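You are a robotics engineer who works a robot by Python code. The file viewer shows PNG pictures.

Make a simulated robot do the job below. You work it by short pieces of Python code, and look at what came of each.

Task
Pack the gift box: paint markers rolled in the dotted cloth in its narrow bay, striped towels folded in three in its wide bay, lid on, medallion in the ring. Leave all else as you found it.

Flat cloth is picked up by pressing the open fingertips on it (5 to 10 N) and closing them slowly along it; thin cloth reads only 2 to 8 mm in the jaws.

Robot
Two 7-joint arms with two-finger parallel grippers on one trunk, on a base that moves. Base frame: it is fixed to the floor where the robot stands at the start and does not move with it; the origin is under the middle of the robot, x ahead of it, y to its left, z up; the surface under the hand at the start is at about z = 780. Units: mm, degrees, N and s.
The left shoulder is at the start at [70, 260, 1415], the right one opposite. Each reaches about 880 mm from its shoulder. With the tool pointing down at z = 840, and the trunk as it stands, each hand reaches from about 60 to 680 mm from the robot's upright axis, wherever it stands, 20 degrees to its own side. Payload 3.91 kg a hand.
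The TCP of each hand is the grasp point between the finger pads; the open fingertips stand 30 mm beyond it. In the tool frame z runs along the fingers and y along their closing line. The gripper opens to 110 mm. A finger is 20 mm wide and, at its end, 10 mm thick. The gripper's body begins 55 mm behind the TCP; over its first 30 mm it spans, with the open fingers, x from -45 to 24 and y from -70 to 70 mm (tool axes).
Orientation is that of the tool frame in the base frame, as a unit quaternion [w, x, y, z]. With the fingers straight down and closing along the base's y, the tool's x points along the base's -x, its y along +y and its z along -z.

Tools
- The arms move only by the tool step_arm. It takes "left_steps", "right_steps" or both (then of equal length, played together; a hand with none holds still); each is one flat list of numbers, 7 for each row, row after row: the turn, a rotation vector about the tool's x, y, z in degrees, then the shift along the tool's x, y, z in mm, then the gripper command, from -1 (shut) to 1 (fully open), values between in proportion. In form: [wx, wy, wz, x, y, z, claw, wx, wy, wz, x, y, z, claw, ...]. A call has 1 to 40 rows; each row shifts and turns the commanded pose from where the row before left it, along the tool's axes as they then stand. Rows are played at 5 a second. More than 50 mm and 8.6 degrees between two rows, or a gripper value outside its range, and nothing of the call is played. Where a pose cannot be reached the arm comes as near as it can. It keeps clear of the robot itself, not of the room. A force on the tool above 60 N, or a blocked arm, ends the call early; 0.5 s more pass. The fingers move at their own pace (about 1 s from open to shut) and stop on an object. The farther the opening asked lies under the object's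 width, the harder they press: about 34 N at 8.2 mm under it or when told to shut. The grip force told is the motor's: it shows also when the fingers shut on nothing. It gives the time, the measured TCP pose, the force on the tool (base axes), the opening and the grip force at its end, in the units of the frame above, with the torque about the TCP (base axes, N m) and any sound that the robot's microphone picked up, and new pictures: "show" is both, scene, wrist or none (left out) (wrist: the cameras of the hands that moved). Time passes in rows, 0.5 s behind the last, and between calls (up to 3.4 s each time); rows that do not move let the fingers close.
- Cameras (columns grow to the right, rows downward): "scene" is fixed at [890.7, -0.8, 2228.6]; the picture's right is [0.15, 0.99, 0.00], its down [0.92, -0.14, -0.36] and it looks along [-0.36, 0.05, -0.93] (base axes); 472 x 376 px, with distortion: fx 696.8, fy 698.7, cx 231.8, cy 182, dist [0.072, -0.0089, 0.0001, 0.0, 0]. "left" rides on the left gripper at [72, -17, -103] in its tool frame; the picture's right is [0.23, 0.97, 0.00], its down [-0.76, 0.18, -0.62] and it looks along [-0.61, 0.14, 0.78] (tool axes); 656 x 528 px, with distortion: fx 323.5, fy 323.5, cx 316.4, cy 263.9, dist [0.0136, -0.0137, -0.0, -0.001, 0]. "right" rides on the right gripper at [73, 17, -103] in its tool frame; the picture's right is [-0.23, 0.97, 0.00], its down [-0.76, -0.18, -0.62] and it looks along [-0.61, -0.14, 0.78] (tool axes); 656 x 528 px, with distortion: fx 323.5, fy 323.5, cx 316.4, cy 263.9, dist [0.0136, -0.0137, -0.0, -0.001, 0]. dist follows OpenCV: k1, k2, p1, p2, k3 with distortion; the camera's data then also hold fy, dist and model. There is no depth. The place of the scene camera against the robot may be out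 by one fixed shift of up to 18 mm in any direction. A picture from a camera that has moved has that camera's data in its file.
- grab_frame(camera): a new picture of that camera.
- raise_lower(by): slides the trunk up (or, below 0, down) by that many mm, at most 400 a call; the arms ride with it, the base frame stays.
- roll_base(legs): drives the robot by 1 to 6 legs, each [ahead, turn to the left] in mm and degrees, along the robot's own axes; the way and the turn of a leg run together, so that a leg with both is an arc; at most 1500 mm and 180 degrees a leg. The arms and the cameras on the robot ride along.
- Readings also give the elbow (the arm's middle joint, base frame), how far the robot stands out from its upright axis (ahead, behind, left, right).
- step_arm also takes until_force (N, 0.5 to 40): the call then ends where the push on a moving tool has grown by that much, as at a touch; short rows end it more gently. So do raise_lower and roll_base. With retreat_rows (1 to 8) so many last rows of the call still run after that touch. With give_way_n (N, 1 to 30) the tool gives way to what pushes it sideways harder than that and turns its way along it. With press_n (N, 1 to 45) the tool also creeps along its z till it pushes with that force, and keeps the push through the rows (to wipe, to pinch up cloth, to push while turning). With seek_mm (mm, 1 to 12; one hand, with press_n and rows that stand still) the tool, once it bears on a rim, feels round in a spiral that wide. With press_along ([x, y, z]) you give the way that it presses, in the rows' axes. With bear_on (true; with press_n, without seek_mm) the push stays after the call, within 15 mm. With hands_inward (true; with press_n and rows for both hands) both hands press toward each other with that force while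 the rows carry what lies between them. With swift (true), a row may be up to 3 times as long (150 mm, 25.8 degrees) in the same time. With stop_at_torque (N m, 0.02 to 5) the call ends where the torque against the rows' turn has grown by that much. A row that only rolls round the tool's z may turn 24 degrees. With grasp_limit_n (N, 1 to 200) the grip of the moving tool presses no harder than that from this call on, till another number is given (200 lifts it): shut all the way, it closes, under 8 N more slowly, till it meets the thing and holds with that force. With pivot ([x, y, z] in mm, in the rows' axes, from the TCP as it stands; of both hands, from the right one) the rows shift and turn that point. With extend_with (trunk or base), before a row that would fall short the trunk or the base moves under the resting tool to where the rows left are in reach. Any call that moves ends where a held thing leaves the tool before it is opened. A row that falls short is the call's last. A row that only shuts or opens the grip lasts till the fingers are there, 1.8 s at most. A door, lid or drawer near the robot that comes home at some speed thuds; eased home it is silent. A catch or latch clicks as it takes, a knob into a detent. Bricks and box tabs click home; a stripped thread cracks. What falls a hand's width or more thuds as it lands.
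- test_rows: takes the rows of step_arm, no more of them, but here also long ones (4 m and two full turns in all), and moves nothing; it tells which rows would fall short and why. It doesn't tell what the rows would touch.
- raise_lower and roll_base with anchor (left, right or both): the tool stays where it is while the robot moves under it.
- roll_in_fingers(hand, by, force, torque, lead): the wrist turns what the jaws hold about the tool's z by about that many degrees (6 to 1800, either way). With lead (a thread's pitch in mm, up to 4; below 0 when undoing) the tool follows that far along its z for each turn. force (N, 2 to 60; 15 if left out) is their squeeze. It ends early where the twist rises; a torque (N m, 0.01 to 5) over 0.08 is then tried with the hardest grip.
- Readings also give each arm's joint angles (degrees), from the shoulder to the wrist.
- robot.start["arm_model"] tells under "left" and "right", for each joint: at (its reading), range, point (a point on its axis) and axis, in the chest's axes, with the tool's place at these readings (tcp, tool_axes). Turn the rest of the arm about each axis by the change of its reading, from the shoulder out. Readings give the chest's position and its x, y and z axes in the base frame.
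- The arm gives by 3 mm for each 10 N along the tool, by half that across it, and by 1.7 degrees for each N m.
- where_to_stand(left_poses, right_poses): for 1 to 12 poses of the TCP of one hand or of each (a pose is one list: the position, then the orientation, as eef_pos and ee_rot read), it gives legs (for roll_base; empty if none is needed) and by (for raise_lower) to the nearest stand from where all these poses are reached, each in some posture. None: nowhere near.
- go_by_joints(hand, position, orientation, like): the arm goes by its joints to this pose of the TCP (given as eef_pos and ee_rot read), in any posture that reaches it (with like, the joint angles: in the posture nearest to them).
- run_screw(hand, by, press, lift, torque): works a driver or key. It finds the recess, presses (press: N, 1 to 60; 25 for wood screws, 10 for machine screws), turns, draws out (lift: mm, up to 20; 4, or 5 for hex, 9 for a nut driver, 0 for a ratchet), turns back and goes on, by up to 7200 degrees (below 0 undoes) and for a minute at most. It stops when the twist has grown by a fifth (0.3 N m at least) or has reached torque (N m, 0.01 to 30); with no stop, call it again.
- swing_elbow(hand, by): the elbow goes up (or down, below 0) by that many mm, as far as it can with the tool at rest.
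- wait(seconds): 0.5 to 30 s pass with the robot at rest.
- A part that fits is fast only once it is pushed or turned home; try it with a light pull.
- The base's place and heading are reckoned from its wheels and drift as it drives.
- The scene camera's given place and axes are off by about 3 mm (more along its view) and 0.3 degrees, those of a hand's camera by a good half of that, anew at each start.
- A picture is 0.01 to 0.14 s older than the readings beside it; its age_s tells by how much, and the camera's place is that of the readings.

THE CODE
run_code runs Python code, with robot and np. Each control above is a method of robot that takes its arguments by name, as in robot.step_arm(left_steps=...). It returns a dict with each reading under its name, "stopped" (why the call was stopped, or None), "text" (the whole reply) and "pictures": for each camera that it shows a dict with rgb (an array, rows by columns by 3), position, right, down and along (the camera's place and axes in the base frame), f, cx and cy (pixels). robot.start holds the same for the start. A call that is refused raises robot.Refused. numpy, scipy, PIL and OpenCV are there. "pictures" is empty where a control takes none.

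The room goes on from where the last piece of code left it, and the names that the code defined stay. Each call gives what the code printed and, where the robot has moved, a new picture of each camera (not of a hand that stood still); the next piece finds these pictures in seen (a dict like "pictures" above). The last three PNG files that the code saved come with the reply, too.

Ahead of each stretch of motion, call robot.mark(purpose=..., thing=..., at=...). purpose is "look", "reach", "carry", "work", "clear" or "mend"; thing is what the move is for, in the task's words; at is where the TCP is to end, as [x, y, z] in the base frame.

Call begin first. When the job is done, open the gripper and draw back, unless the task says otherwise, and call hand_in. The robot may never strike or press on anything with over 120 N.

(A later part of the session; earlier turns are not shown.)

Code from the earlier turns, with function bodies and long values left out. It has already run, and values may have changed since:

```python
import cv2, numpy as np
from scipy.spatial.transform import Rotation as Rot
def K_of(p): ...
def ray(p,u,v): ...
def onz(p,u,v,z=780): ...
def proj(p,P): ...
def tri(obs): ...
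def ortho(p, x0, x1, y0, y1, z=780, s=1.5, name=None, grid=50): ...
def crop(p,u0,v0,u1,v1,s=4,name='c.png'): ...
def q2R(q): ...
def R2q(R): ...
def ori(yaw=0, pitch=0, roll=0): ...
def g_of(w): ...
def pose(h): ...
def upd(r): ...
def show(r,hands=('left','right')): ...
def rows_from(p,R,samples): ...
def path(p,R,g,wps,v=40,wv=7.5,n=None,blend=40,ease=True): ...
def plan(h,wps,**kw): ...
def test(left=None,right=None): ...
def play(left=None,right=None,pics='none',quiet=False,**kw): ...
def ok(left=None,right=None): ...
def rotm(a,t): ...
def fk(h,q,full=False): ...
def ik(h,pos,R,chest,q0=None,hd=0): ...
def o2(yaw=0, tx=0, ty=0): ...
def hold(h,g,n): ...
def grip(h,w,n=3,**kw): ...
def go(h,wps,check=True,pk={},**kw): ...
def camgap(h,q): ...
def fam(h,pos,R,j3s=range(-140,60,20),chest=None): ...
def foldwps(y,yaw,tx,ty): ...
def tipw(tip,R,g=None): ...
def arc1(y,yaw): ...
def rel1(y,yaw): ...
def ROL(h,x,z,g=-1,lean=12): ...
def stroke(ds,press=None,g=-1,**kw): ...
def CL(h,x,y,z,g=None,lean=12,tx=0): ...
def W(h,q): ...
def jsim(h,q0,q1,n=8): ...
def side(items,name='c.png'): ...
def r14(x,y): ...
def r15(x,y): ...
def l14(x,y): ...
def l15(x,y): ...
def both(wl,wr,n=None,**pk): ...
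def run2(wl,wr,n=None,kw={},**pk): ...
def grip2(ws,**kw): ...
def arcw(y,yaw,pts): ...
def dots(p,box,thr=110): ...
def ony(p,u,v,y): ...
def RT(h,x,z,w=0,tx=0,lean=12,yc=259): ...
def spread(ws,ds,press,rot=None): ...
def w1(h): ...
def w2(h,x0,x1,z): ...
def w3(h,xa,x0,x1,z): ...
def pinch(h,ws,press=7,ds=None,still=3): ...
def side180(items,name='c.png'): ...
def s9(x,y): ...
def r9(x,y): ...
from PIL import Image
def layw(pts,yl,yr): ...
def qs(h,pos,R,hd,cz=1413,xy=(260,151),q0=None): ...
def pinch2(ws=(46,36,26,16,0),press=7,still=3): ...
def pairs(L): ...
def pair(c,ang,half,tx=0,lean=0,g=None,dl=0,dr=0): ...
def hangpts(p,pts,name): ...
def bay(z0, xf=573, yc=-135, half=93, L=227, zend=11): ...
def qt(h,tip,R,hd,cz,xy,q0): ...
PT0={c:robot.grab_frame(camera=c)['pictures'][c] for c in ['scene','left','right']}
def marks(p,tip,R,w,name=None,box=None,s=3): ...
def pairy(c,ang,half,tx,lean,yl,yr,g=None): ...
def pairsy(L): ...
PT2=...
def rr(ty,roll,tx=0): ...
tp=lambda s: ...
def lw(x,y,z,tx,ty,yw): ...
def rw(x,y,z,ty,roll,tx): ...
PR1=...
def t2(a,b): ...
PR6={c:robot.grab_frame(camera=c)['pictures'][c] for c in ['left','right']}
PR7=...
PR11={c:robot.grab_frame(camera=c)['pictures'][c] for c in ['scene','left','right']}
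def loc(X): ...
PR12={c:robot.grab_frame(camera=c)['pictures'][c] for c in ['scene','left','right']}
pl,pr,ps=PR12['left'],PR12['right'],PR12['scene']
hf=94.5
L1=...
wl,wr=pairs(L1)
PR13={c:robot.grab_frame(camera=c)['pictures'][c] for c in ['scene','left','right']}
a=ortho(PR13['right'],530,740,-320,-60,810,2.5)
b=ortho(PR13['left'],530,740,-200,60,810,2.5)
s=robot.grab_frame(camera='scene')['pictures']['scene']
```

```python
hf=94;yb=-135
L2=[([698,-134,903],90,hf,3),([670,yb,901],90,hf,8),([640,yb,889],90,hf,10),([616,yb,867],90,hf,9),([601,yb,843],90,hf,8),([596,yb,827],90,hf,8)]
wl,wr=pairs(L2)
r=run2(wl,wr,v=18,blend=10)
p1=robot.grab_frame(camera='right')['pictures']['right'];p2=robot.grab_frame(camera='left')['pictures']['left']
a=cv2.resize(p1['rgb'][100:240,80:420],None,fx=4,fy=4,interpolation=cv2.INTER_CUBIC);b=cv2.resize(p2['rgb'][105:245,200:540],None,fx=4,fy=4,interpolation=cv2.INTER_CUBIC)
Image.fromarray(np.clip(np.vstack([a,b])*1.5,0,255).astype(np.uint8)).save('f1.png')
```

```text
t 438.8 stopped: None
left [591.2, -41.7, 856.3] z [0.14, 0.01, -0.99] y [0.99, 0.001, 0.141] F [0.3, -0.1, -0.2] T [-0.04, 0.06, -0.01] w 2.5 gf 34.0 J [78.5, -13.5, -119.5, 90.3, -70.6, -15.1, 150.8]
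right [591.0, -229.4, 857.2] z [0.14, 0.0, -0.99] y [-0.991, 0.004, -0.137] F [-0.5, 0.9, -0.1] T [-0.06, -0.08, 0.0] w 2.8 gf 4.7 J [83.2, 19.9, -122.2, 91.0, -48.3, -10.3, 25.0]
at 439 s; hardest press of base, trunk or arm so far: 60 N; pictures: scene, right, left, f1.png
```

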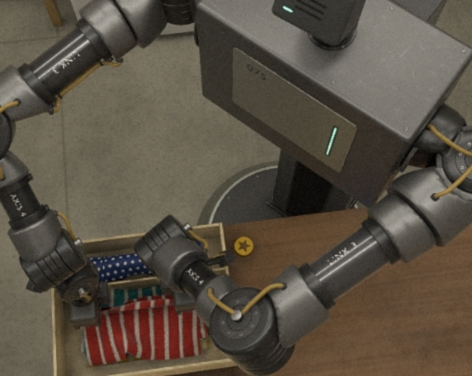

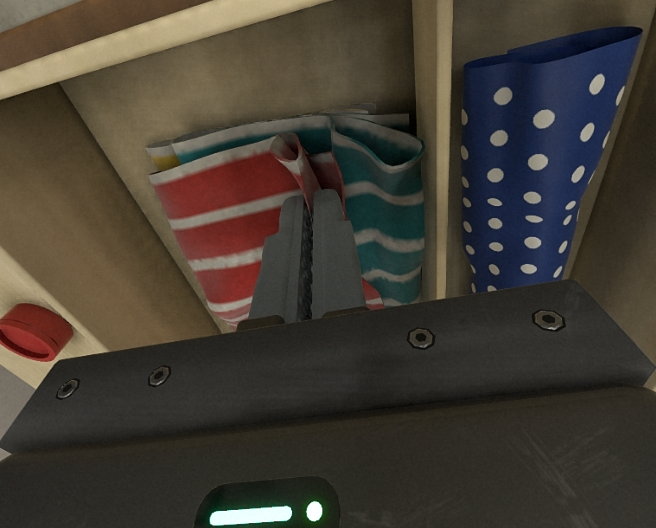

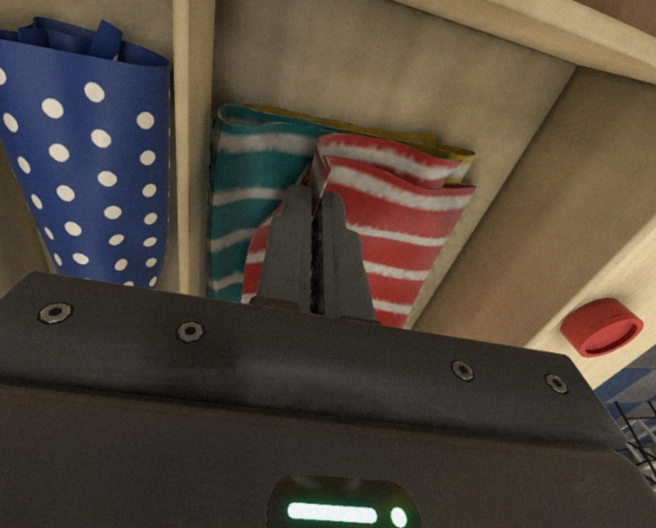

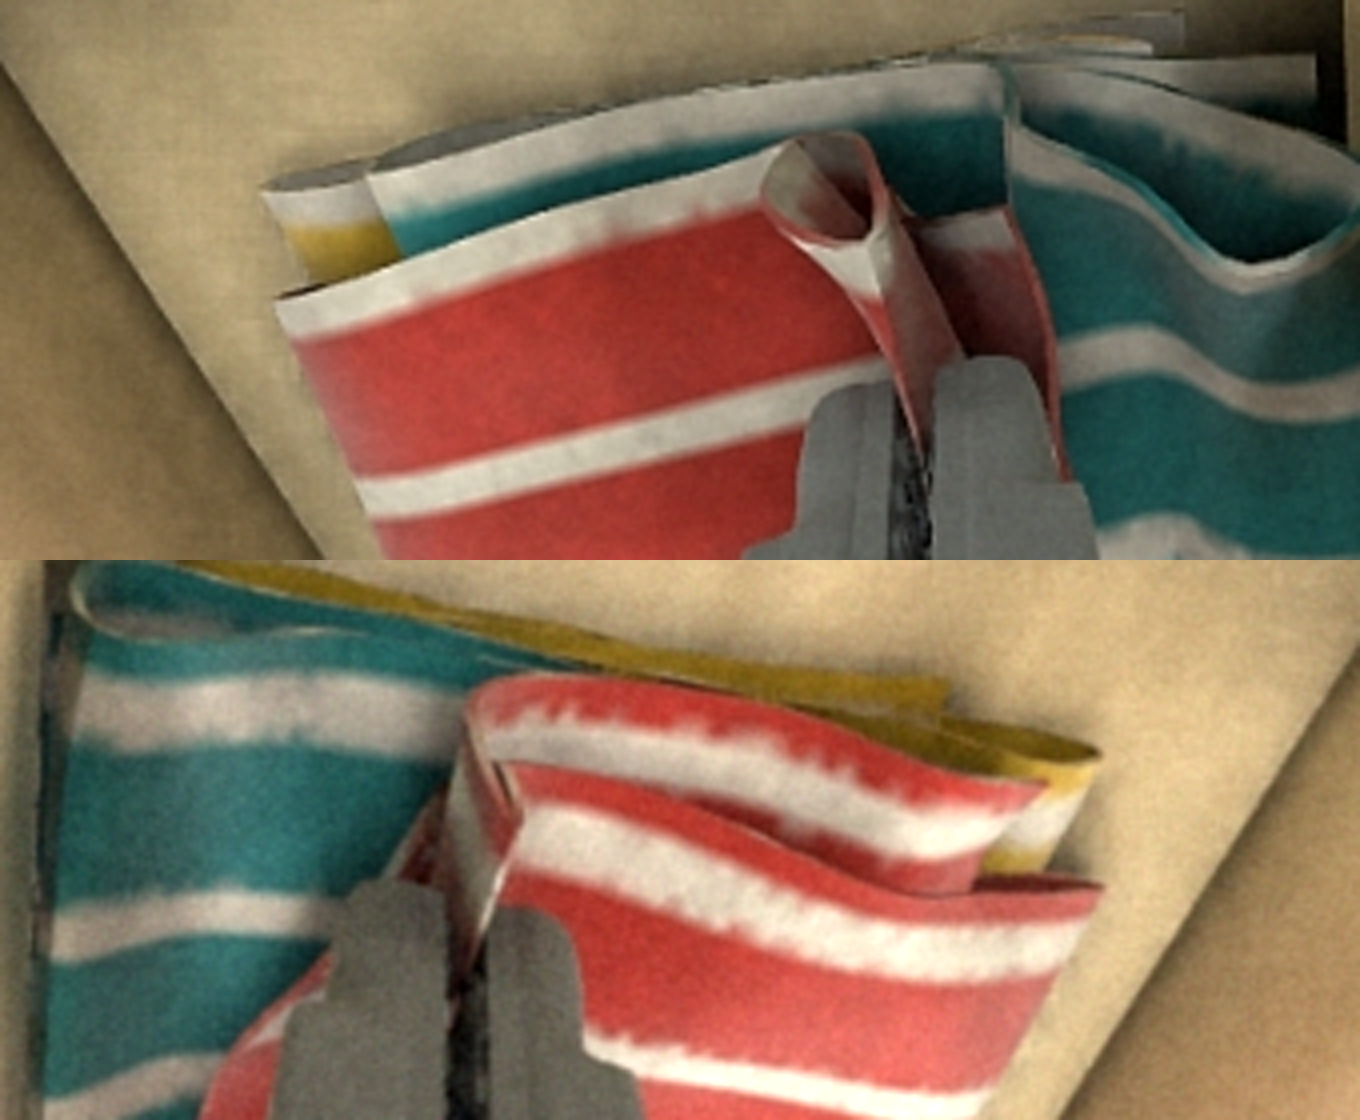

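```python
robot.mark(purpose='clear',thing='red striped towel',at=[610,-41,975])
w0=pair([593,yb,826],90,hf,8,0,g_of(20))
wl,wr=pairs([([587,yb,838],90,hf,6,0,g_of(20)),([574,yb,853],90,hf,3,0,g_of(20)),([578,yb,885],90,hf,0,0,g_of(28)),([610,yb,945],90,hf,0,0,g_of(60))])
Sl=plan('left',[w0[0]],n=2,ease=False);Sr=plan('right',[w0[1]],n=2,ease=False)
Sl+=[Sl[-1]];Sr+=[Sr[-1]]
Sl+=path(*Sl[-1],wl,n=10,blend=6);Sr+=path(*Sr[-1],wr,n=10,blend=6)
t=ok(Sl,Sr);print(t)
if 'every row' in t:
    r=play(Sl,Sr)
    PR14={c:robot.grab_frame(camera=c)['pictures'][c] for c in ['scene','left','right']}
    side([(PR14['right'],170,40,430,330,3),(PR14['left'],210,40,470,330,3)],'f1.png')
```

```text
every row is in reach
t 442.1 stopped: None
left [610.6, -40.5, 974.8] z [0.0, 0.0, -1.0] y [1.0, 0.0, 0.003] F [-0.2, 0.1, -0.7] T [-0.01, -0.03, 0.01] w 60.5 gf 0.2 J [92.0, -3.8, -108.7, 105.1, -71.4, -3.0, 153.2]
right [609.9, -228.5, 975.2] z [0.0, 0.0, -1.0] y [-1.0, -0.003, -0.001] F [0.2, 0.3, -0.4] T [-0.05, 0.02, 0.0] w 60.7 gf 0.0 J [96.1, 15.9, -117.2, 93.1, -64.1, 4.5, 31.6]
at 442 s; hardest press of base, trunk or arm so far: 60 N; pictures: scene, right, left, f1.png
```

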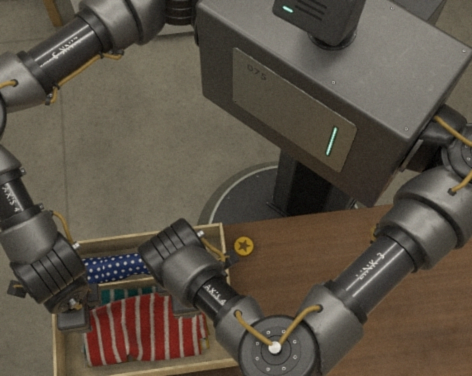

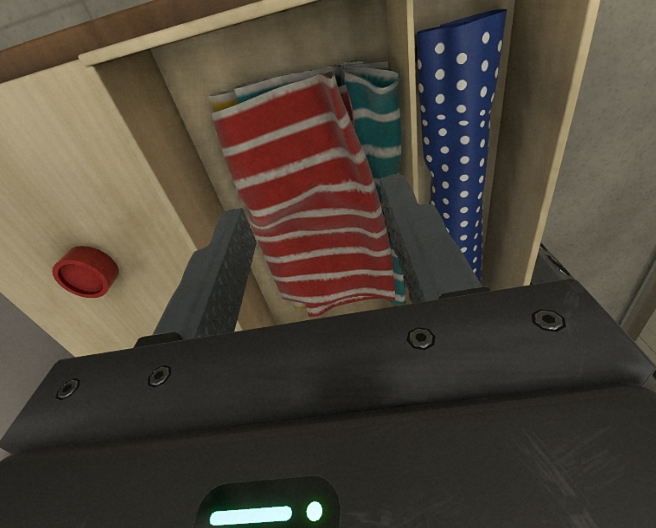

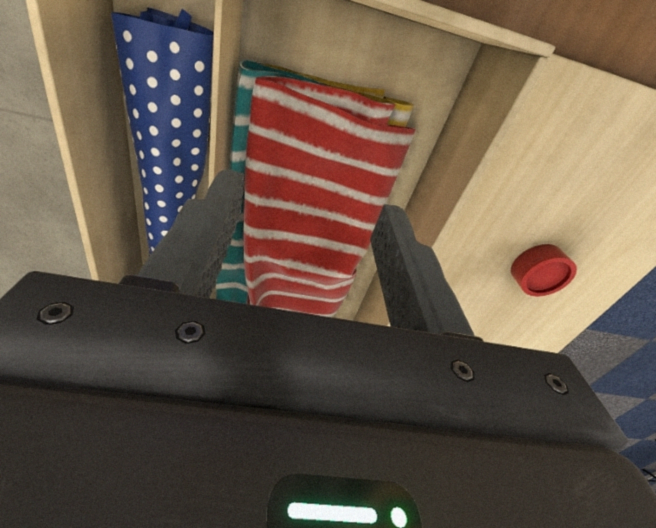

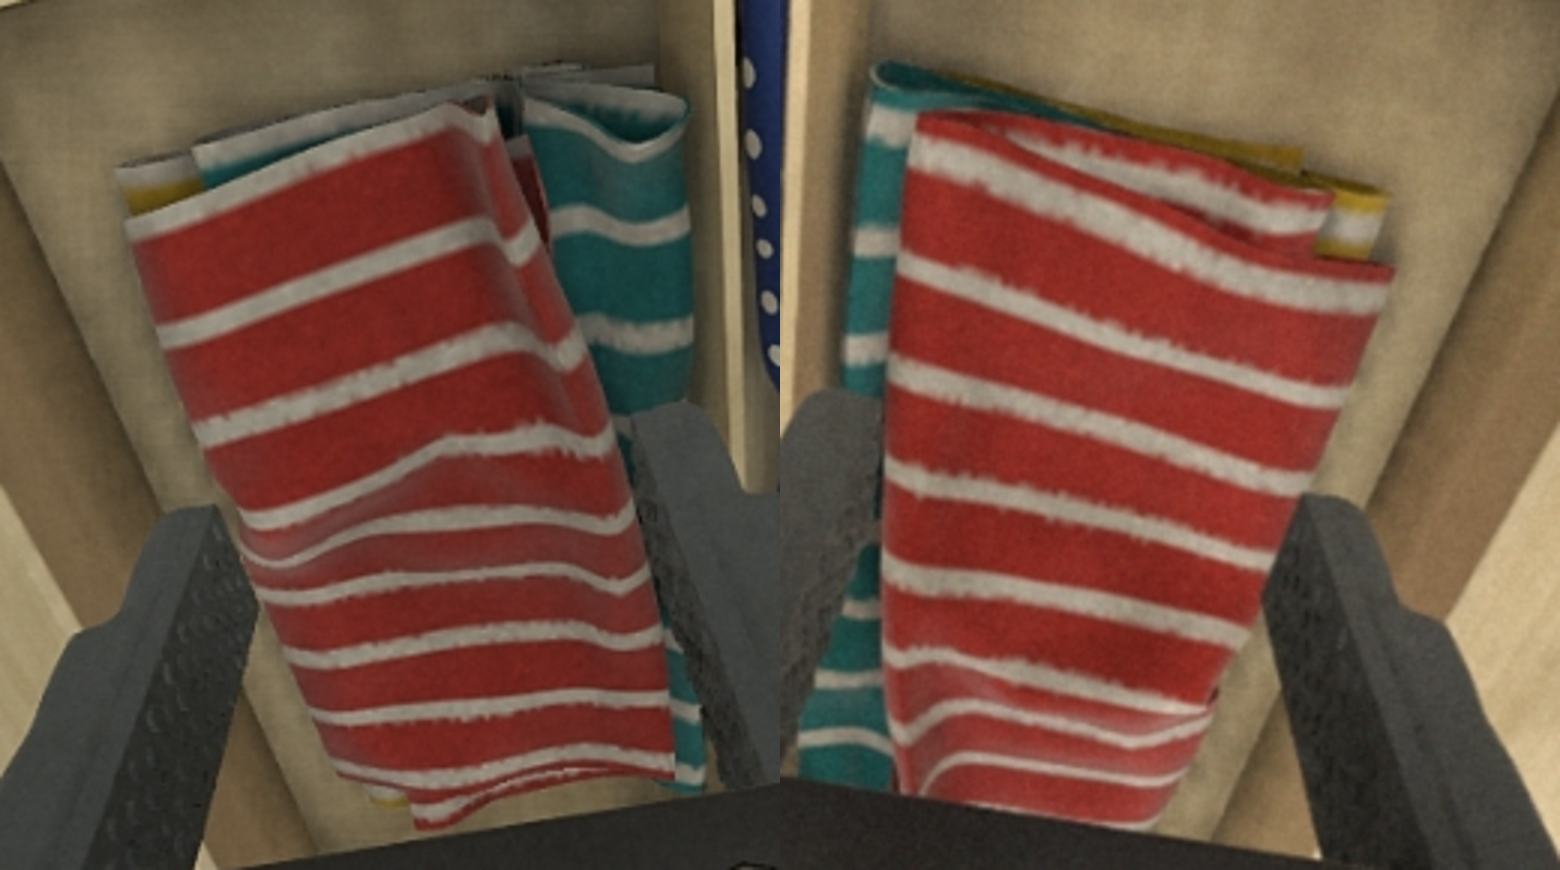

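```python
from scipy.ndimage import uniform_filter
def feat(im):
    g=im[...,1].astype(np.float32);g=g-uniform_filter(g,25);return g/np.sqrt(uniform_filter(g*g,25)+20)
zs=np.arange(796,872,2);C=[]
for z in zs:
    a=feat(ortho(PR14['right'],545,715,-270,0,z,1,grid=0));b=feat(ortho(PR14['left'],545,715,-270,0,z,1,grid=0))
    C.append(uniform_filter(a*b,(21,41)))
C=np.array(C);Z=zs[C.argmax(0)];M=C.max(0)
np.set_printoptions(linewidth=200)
print('y   ',list(range(-250,-10,20)))
for x in range(570,700,15): print(x,[int(Z[x-545,y+270]) if M[x-545,y+270]>.45 else 0 for y in range(-250,-10,20)])
a=ortho(PR14['right'],530,740,-320,50,825,2.2);b=ortho(PR14['left'],530,740,-320,50,825,2.2)
Image.fromarray(np.hstack([a,b])).save('f2.png')
```

```text
y    [-250, -230, -210, -190, -170, -150, -130, -110, -90, -70, -50, -30]
570 [0, 0, 0, 0, 0, 0, 0, 0, 826, 802, 802, 804]
585 [0, 0, 0, 0, 0, 0, 0, 0, 844, 800, 800, 800]
600 [0, 0, 808, 830, 848, 848, 860, 842, 820, 820, 798, 798]
615 [802, 804, 844, 828, 846, 870, 860, 840, 840, 822, 800, 0]
630 [804, 806, 828, 846, 846, 806, 860, 840, 840, 858, 824, 0]
645 [0, 806, 828, 796, 846, 820, 820, 840, 820, 798, 826, 806]
660 [806, 828, 830, 798, 836, 822, 820, 840, 820, 798, 0, 806]
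675 [806, 806, 828, 800, 798, 796, 820, 798, 796, 798, 798, 0]
690 [0, 0, 0, 0, 0, 0, 0, 796, 796, 796, 796, 0]
at 442 s; hardest press of base, trunk or arm so far: 60 N; pictures: f2.png
```

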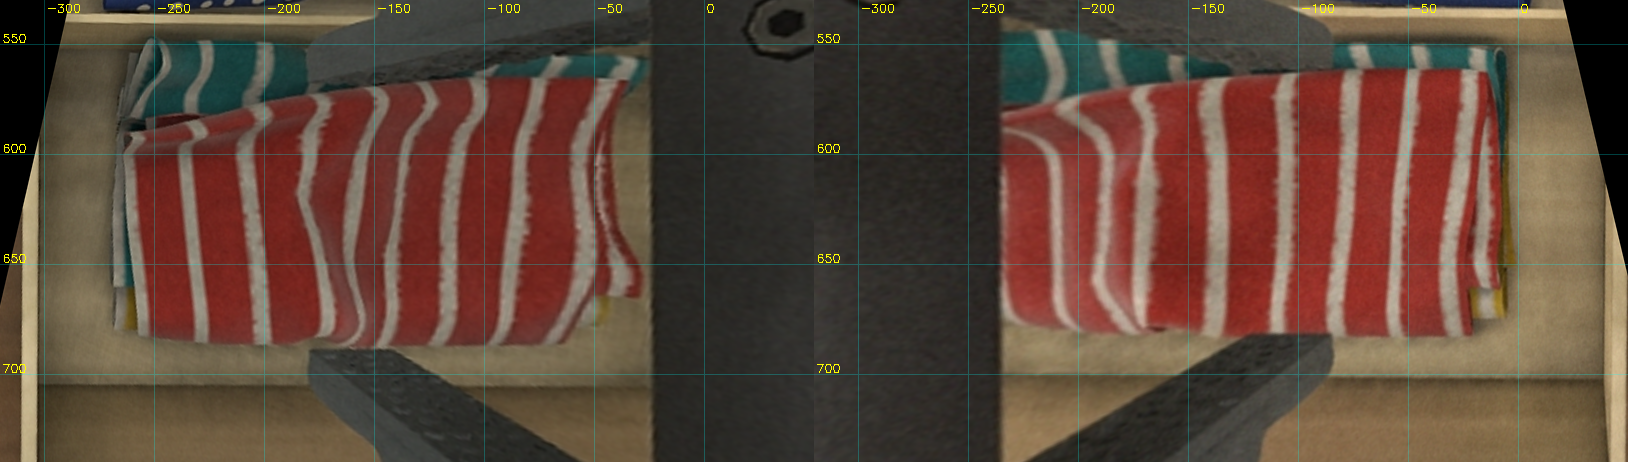

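```python
p=robot.grab_frame(camera='right')['pictures']['right'];s=robot.grab_frame(camera='scene')['pictures']['scene']
a=cv2.resize(p['rgb'][50:170,280:410],None,fx=8,fy=8,interpolation=cv2.INTER_CUBIC)
b=cv2.resize(s['rgb'][270:376,70:220],None,fx=6,fy=6,interpolation=cv2.INTER_CUBIC)
im=np.zeros((960,a.shape[1]+b.shape[1],3),np.uint8);im[:,:a.shape[1]]=np.clip(a*1.6,0,255);im[:b.shape[0],a.shape[1]:]=np.clip(b*1.3,0,255)
Image.fromarray(im).save('f1.png')
```

```text
at 442 s; hardest press of base, trunk or arm so far: 60 N; pictures: f1.png
```

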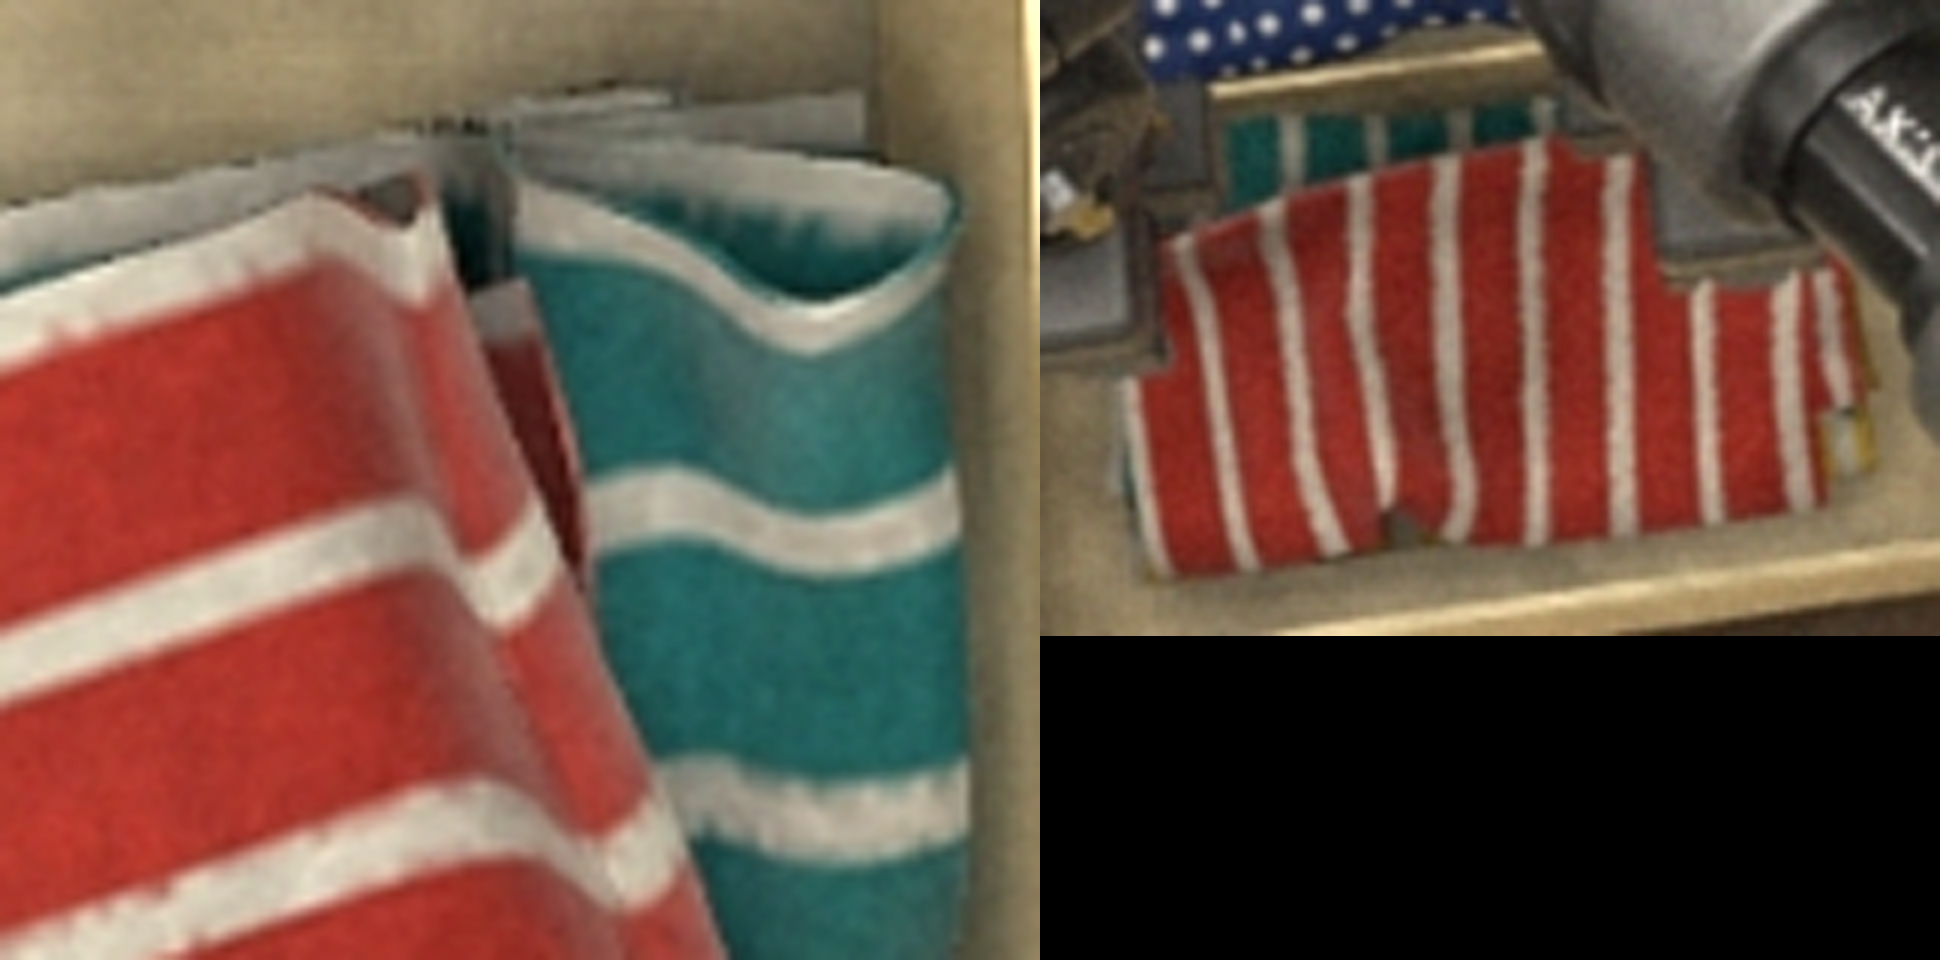

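```python
side([(PR12['left'],130,0,656,300,3)],'f1.png')
side([(PR12['right'],0,0,480,320,3)],'f2.png')
side([(PR14['left'],500,230,590,310,8),(PR14['right'],40,235,130,315,8)],'e.png')
```

```text
at 442 s; hardest press of base, trunk or arm so far: 60 N; pictures: f1.png, f2.png, e.png
```

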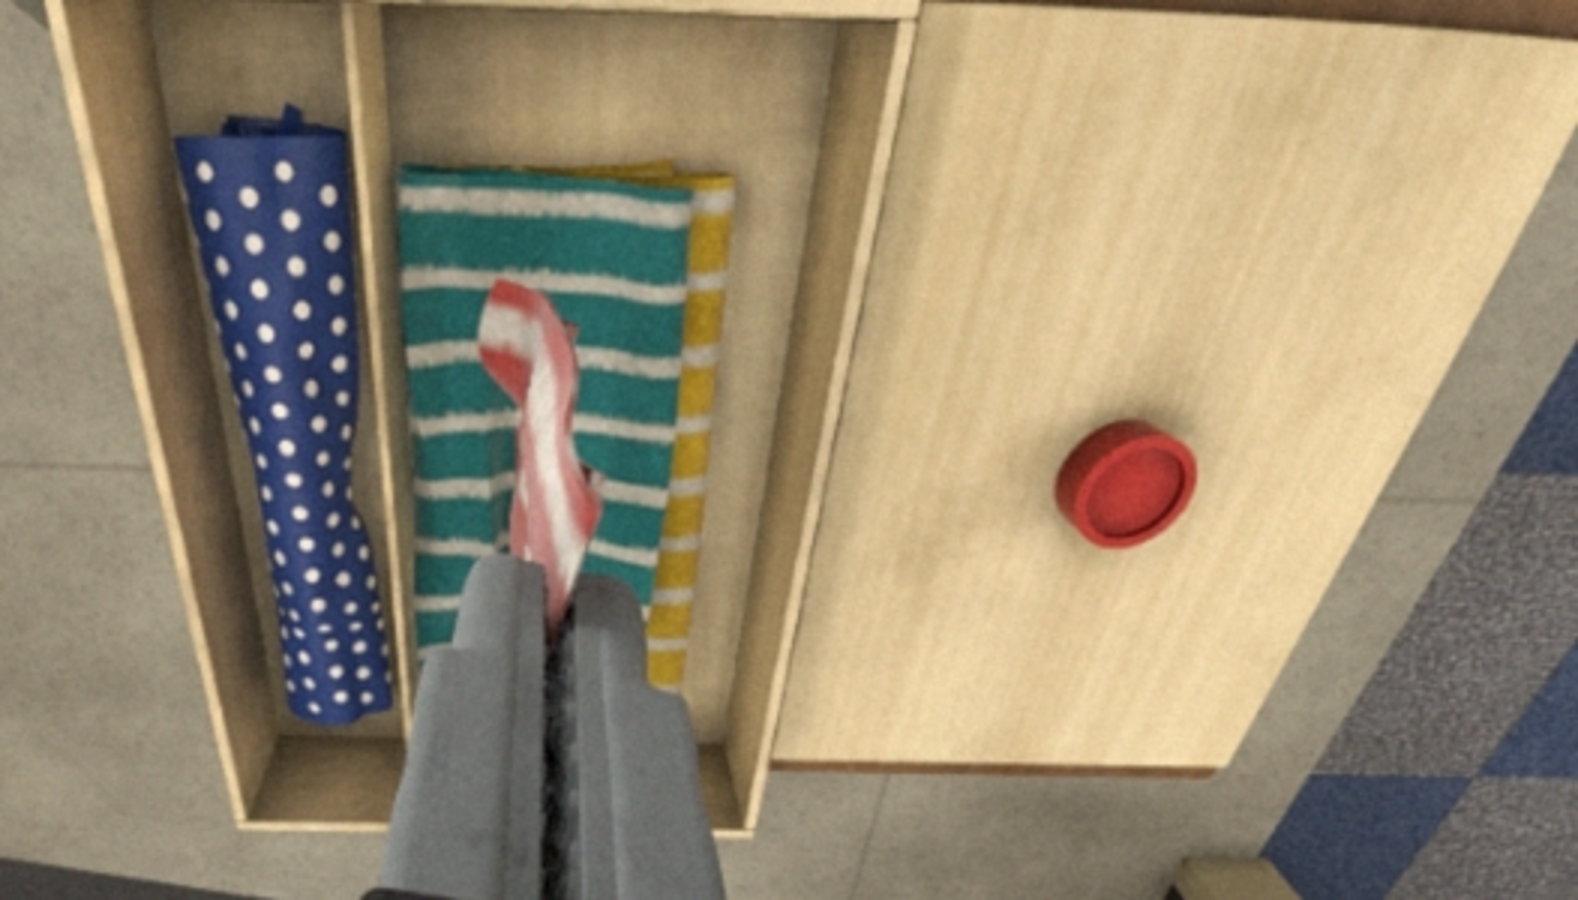

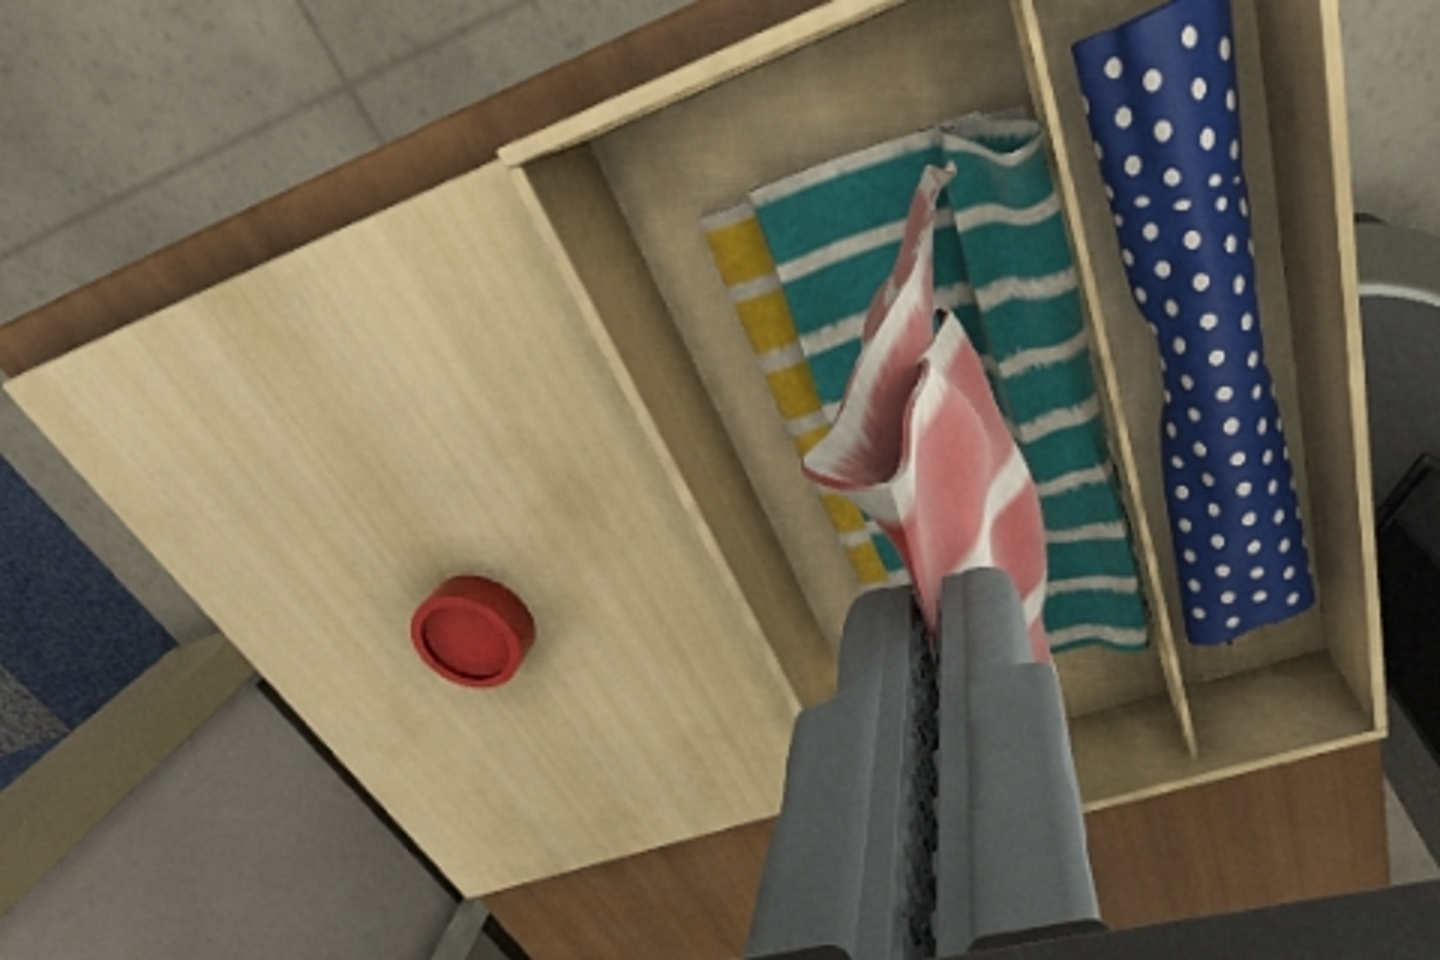

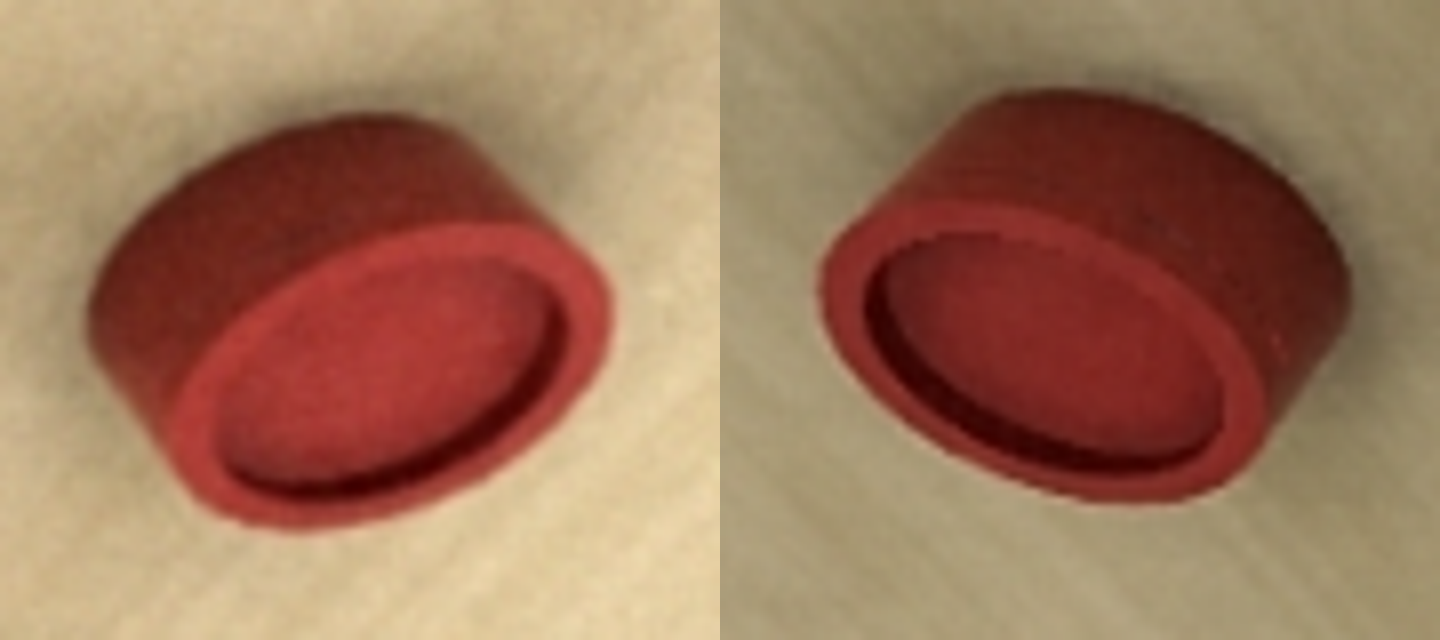

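```python
L_,R_=PR12['left'],PR12['right']
np.set_printoptions(precision=1,suppress=True)
print('box far -y',tri([(L_,380.7,278),(R_,165.4,50.7),(PR14['right'],78.5,56)]))
print('box far +y',tri([(L_,436.4,5.7),(PR14['left'],553,50)]))
print('lid far -y',tri([(L_,539,255),(R_,0.7,127.4)]))
print('knob top',tri([(PR14['left'],500+388/8-.5,230+376/8-.5),(PR14['right'],40+(1044-720)/8-.5,235+352/8-.5),(L_,130+1133/3-.5,492/3-.5),(R_,467/3-.5,640/3-.5)]))
for z in (865,869): print(z,'L',onz(L_,436.4,5.7,z),onz(L_,208.7,275,z),onz(L_,380.7,278,z),'R',onz(R_,165.4,50.7,z),onz(R_,461.4,245.7,z))
for z in (790,795,800): print(z,'lid L',onz(L_,539,255,z),onz(L_,437.7,.4,z),'R',onz(R_,.7,127.4,z),onz(R_,156.4,298.7,z))
side([(PT0['right'],400,0,620,200,4),(PT2['left'],380,130,600,290,4)],'f1.png')
side([(PR6['right'],380,180,560,320,5),(PR11['left'],0,110,200,300,4)],'f2.png')
```

```text
box far -y (array([ 727. , -308.5,  860.6]), array([4.6, 2.1, 2.7]))
box far +y (array([725.6,  42.4, 864.9]), array([1.4, 1.4]))
lid far -y (array([1029.5, -312. ,  784.4]), array([2.5, 2.5]))
knob top (array([ 889.6, -133.2,  812.9]), array([0.4, 4.1, 5. , 2.5]))
865 L [725.7  41.  865. ] [ 446.  -299.9  865. ] [ 721.2 -301.7  865. ] R [ 727.2 -309.4  865. ] [455.5  42.6 865. ]
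869 L [724.6  41.  869. ] [ 447.7 -296.5  869. ] [ 720.1 -298.2  869. ] R [ 725.6 -309.2  869. ] [456.6  39.2 869. ]
790 lid L [1021.3 -306.4  790. ] [748.   46.5 790. ] R [1027.5 -312.   790. ] [1026.5   40.   790. ]
795 lid L [1016.9 -302.7  795. ] [746.6  46.4 795. ] R [1022.7 -311.8  795. ] [1021.7   36.5  795. ]
800 lid L [1012.5 -299.   800. ] [745.1  46.3 800. ] R [1017.8 -311.6  800. ] [1016.8   33.   800. ]
at 442 s; hardest press of base, trunk or arm so far: 60 N; pictures: f1.png, f2.png
```

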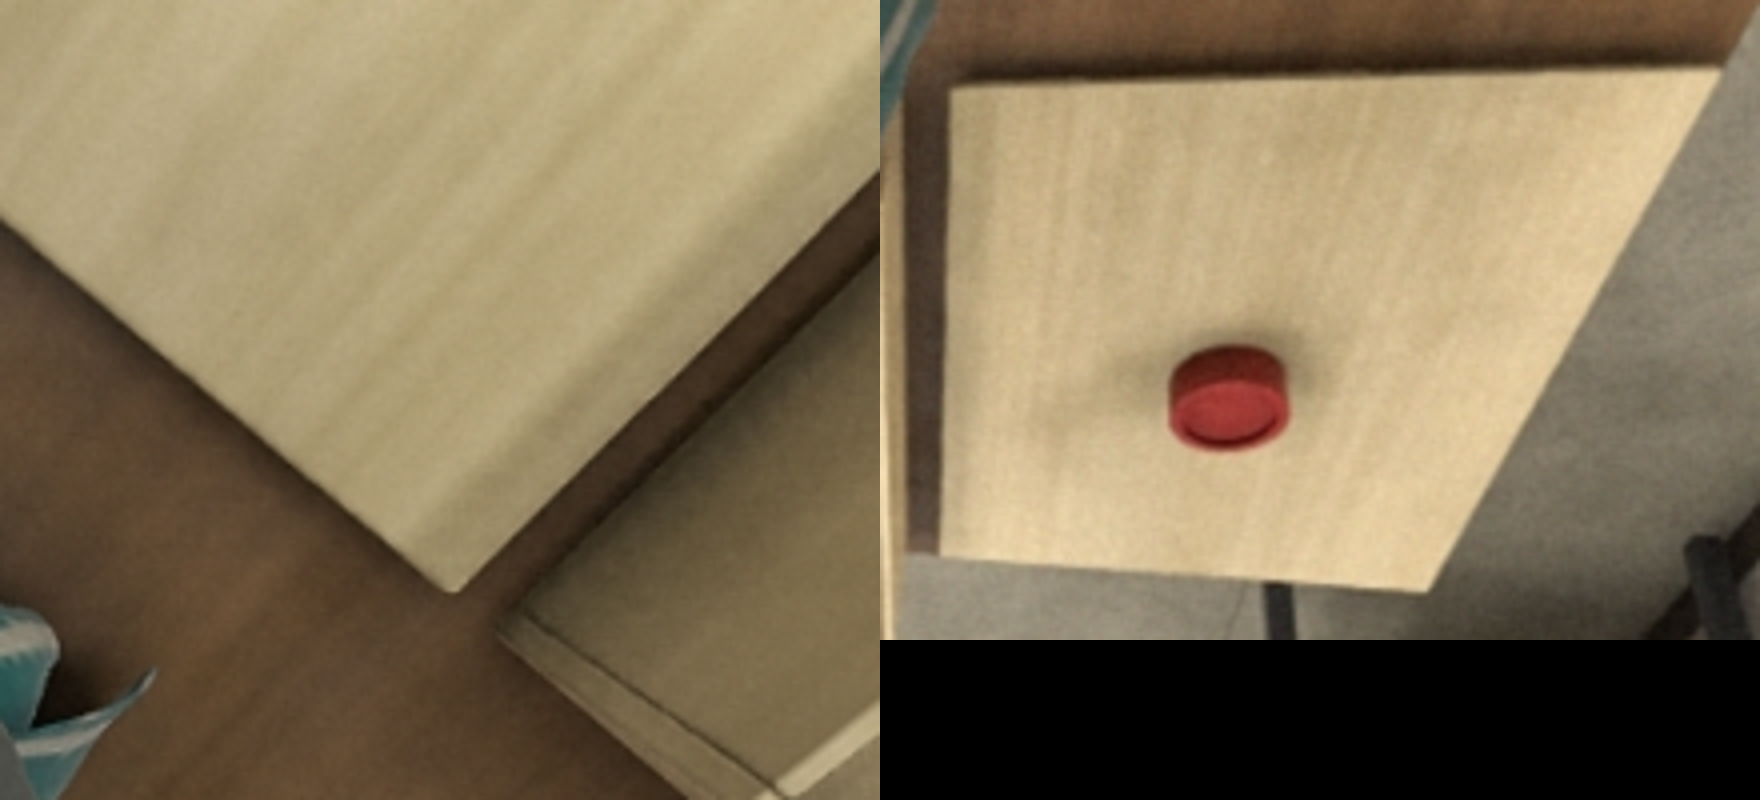

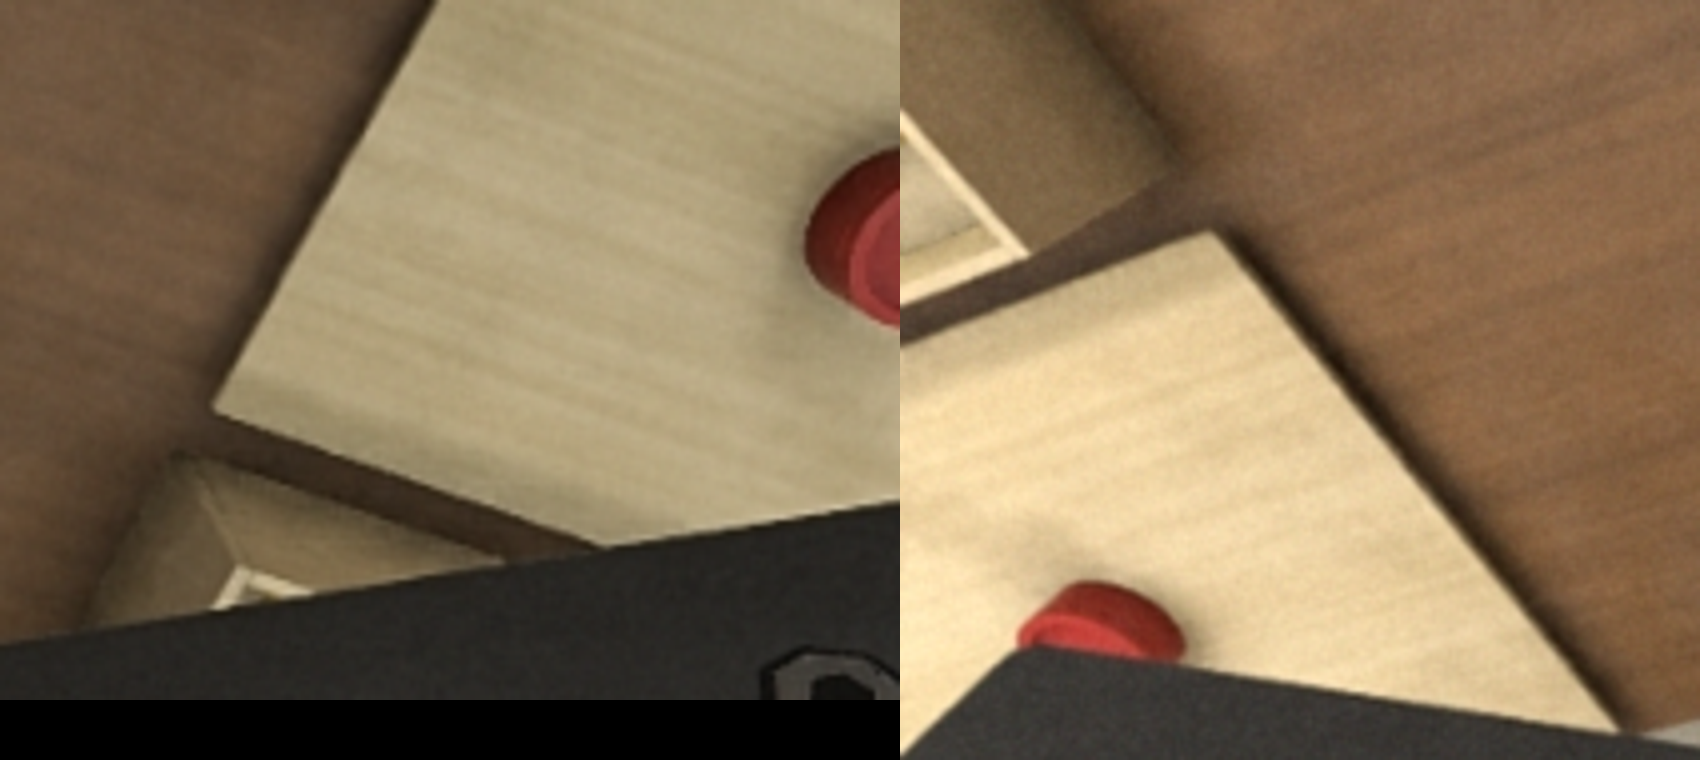

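```python
from scipy.ndimage import map_coordinates,gaussian_filter,gaussian_filter1d
def rect(c,ang,hx,hy,z):
    Rz=Rot.from_euler('z',ang,degrees=True)
    return [Rz.apply([a*hx,b*hy,0])+[c[0],c[1],z] for a,b in[(-1,-1),(-1,1),(1,1),(1,-1)]]
def edgepts(p,A,B,out,rng=8,sign=-1,n=40,thr=6,t0=.04,t1=.96):
    # strongest step (bright inside -> dark outside if sign=-1) across the 3D segment AB; returns offsets along 'out' in mm
    g=gaussian_filter(p['rgb'].astype(np.float32).mean(2),0.6);A=np.array(A);B=np.array(B);out=np.array(out,float)
    ds=np.arange(-rng,rng+.01,.2);res=[];H,W_=g.shape;e=(B-A)/np.linalg.norm(B-A)
    for t in np.linspace(t0,t1,n):
        X=A+(B-A)*t;prof=0;okk=True
        for o in(-2,0,2):
            Q=X+e*o+ds[:,None]*out
            if ((Q-np.array(p['position']))@np.array(p['along'])).min()<20: okk=False;break
            uv=proj(p,Q)
            if uv.min()<1 or uv[:,0].max()>W_-2 or uv[:,1].max()>H-2: okk=False;break
            prof=prof+map_coordinates(g,[uv[:,1],uv[:,0]],order=3,mode='nearest')/3
        if not okk: continue
        d=sign*gaussian_filter1d(prof,2,order=1)/.2;i=int(d.argmax())
        if d[i]>thr and 2<i<len(d)-3: res.append((t*np.linalg.norm(B-A),ds[i],d[i]))
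    return np.array(res)
def fitline(r,tol=.8):
    if len(r)<5: return None
    best=None
    for i in range(len(r)):
        for j in range(i+3,len(r)):
            k=(r[j,1]-r[i,1])/(r[j,0]-r[i,0])
            if abs(k)>.05: continue
            m=np.abs(r[:,1]-r[i,1]-k*(r[:,0]-r[i,0]))<tol
            if best is None or m.sum()>best.sum(): best=m
    if best is None or best.sum()<5: return None
    k,b=np.polyfit(r[best,0],r[best,1],1);return k,b,r[best,0].min(),r[best,0].max(),int(best.sum())
def fitrect(p,c,ang,hx,hy,z,rng=8,sign=-1,thr=4,names=('-x','+y','+x','-y'),tol=.8):
    Cs=rect(c,ang,hx,hy,z);cen=np.mean(Cs,0);out={}
    for i,nm in enumerate(names):
        A,B=Cs[i],Cs[(i+1)%4];o=(A+B)/2-cen;o/=np.linalg.norm(o)
        f=fitline(edgepts(p,A,B,o,rng,sign,thr=thr),tol)
        if f:
            k,b,s0,s1,n=f;Ln=np.linalg.norm(B-A);e=(B-A)/Ln
            Pa=A+e*s0+o*(b+k*s0);Pb=A+e*s1+o*(b+k*s1)
            out[nm]=(Pa,Pb,n);print('  ',nm,'from',Pa[:2].round(1),'to',Pb[:2].round(1),'n',n,'turn',round(ang+np.degrees(k),2))
    return out
print('scene, box rim');
for nm,p in(('PR1',PR1['scene']),('PR2b',PR7['scene'])):
    print(nm);fitrect(p,(591,-138),0,136.5,177.5,866,rng=9)
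for nm,p in(('L12',PR12['left']),('R12',PR12['right']),('L14',PR14['left']),('R14',PR14['right'])):
    print(nm,'box');fitrect(p,(590,-133),0,136.5,176.5,865,rng=10)
    print(nm,'lid');fitrect(p,(887,-133),0,139,179,790,rng=12)
```

```text
scene, box rim
PR1
   -x from [ 445.7 -301.3] to [449.3 -16.6] n 35 turn -0.74
   +y from [639.3  40.8] to [716.6  39.6] n 13 turn -0.86
   +x from [735.5  25.3] to [734.3 -58.4] n 10 turn -0.86
   -y from [ 690.8 -311.2] to [ 465.4 -307.5] n 36 turn -0.93
PR2b
   -x from [ 445.6 -301.3] to [449.5 -16.6] n 35 turn -0.79
   +y from [568.5  41.7] to [716.6  39.8] n 24 turn -0.77
   +x from [735.7  25.3] to [734.2 -58.4] n 9 turn -0.98
   -y from [ 690.8 -311.2] to [ 465.4 -307.6] n 36 turn -0.92
L12 box
   -x from [ 445.9 -295.4] to [449.3  29.4] n 40 turn -0.59
   +x from [724.2  29.4] to [ 721.1 -295.4] n 40 turn -0.54
   -y from [ 715.6 -303.5] to [ 464.4 -302.3] n 13 turn -0.27
L12 lid
   -x from [ 736.8 -297.7] to [740.   31.7] n 40 turn -0.55
   +x from [1022.9  -10.5] to [1020.5 -297.7] n 35 turn -0.48
   -y from [1014.9 -306.9] to [ 759.1 -306.3] n 40 turn -0.13
R12 box
   -x from [ 451.9 -245.4] to [454.1  29.4] n 34 turn -0.47
   +y from [464.4  41.3] to [606.1  40.2] n 23 turn -0.47
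   +x from [728.1 -70.5] to [ 727.2 -295.4] n 25 turn -0.24
   -y from [ 715.6 -310.2] to [ 638.3 -309.7] n 13 turn -0.37
R12 lid
   -x from [ 750.7 -297.7] to [752.4 -27.4] n 33 turn -0.35
   +y from [798.5  41.3] to [1014.9   40.3] n 34 turn -0.26
   +x from [1029.8   31.7] to [1029.4 -297.7] n 40 turn -0.08
   -y from [1008.3 -312.2] to [ 759.1 -310.8] n 39 turn -0.32
L14 box
   -x from [ 447.  -187.1] to [448.9  -3.9] n 23 turn -0.59
   +y from [683.4  46.2] to [715.6  46. ] n 6 turn -0.51
L14 lid
   +y from [772.2  46. ] to [850.9  45.4] n 13 turn -0.44
   +x from [1025.4 -120.3] to [1024.3 -272.3] n 19 turn -0.42
R14 box
   -x from [ 450.5 -262.1] to [452.5 -70.5] n 24 turn -0.6
   +x from [730.3 -70.5] to [ 727.4 -253.7] n 8 turn -0.9
   -y from [ 715.6 -309. ] to [ 676.9 -308.9] n 7 turn -0.19
R14 lid
   +x from [1032.    14.8] to [1032.5 -103.4] n 15 turn 0.24
   -y from [ 831.3 -309.8] to [ 778.8 -309.6] n 9 turn -0.29
at 442 s; hardest press of base, trunk or arm so far: 60 N; pictures: none, as the robot has not moved
```

```python
YK=-135
wl=[tipw([760,-85,945],o2(-112),g_of(76)),tipw([888,-132.5,905],o2(YK),g_of(84))]
wr=[tipw([500,-200,975],o2(90),g_of(62)),tipw([395,-50,990],o2(90),g_of(62))]
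S=both(wl,wr,v=36);t=ok(**S);print(len(S['left']),t)
if 'every row' in t:
    robot.mark(purpose='reach',thing='lid, by its knob',at=[888,-132.5,827])
    r=play(**S)
    PL0={c:robot.grab_frame(camera=c)['pictures'][c] for c in ['scene','left','right']}
    if r['stopped'] is None:
        r=upd(robot.raise_lower(by=-70));show(r);print(r['chest position'])
        PL1={c:robot.grab_frame(camera=c)['pictures'][c] for c in ['scene','left','right']}
```

```text
10 right hand would fall short: row 8, 9, 10 (row 8: joint 4 at its end (1 is at the shoulder); short by 29.0 mm and 0.0 degrees; the last pose is in reach with the trunk moved by 100.0 mm; with extend_with the robot looks for a place from which the rows are in reach)
at 442 s; hardest press of base, trunk or arm so far: 60 N; pictures: scene
```

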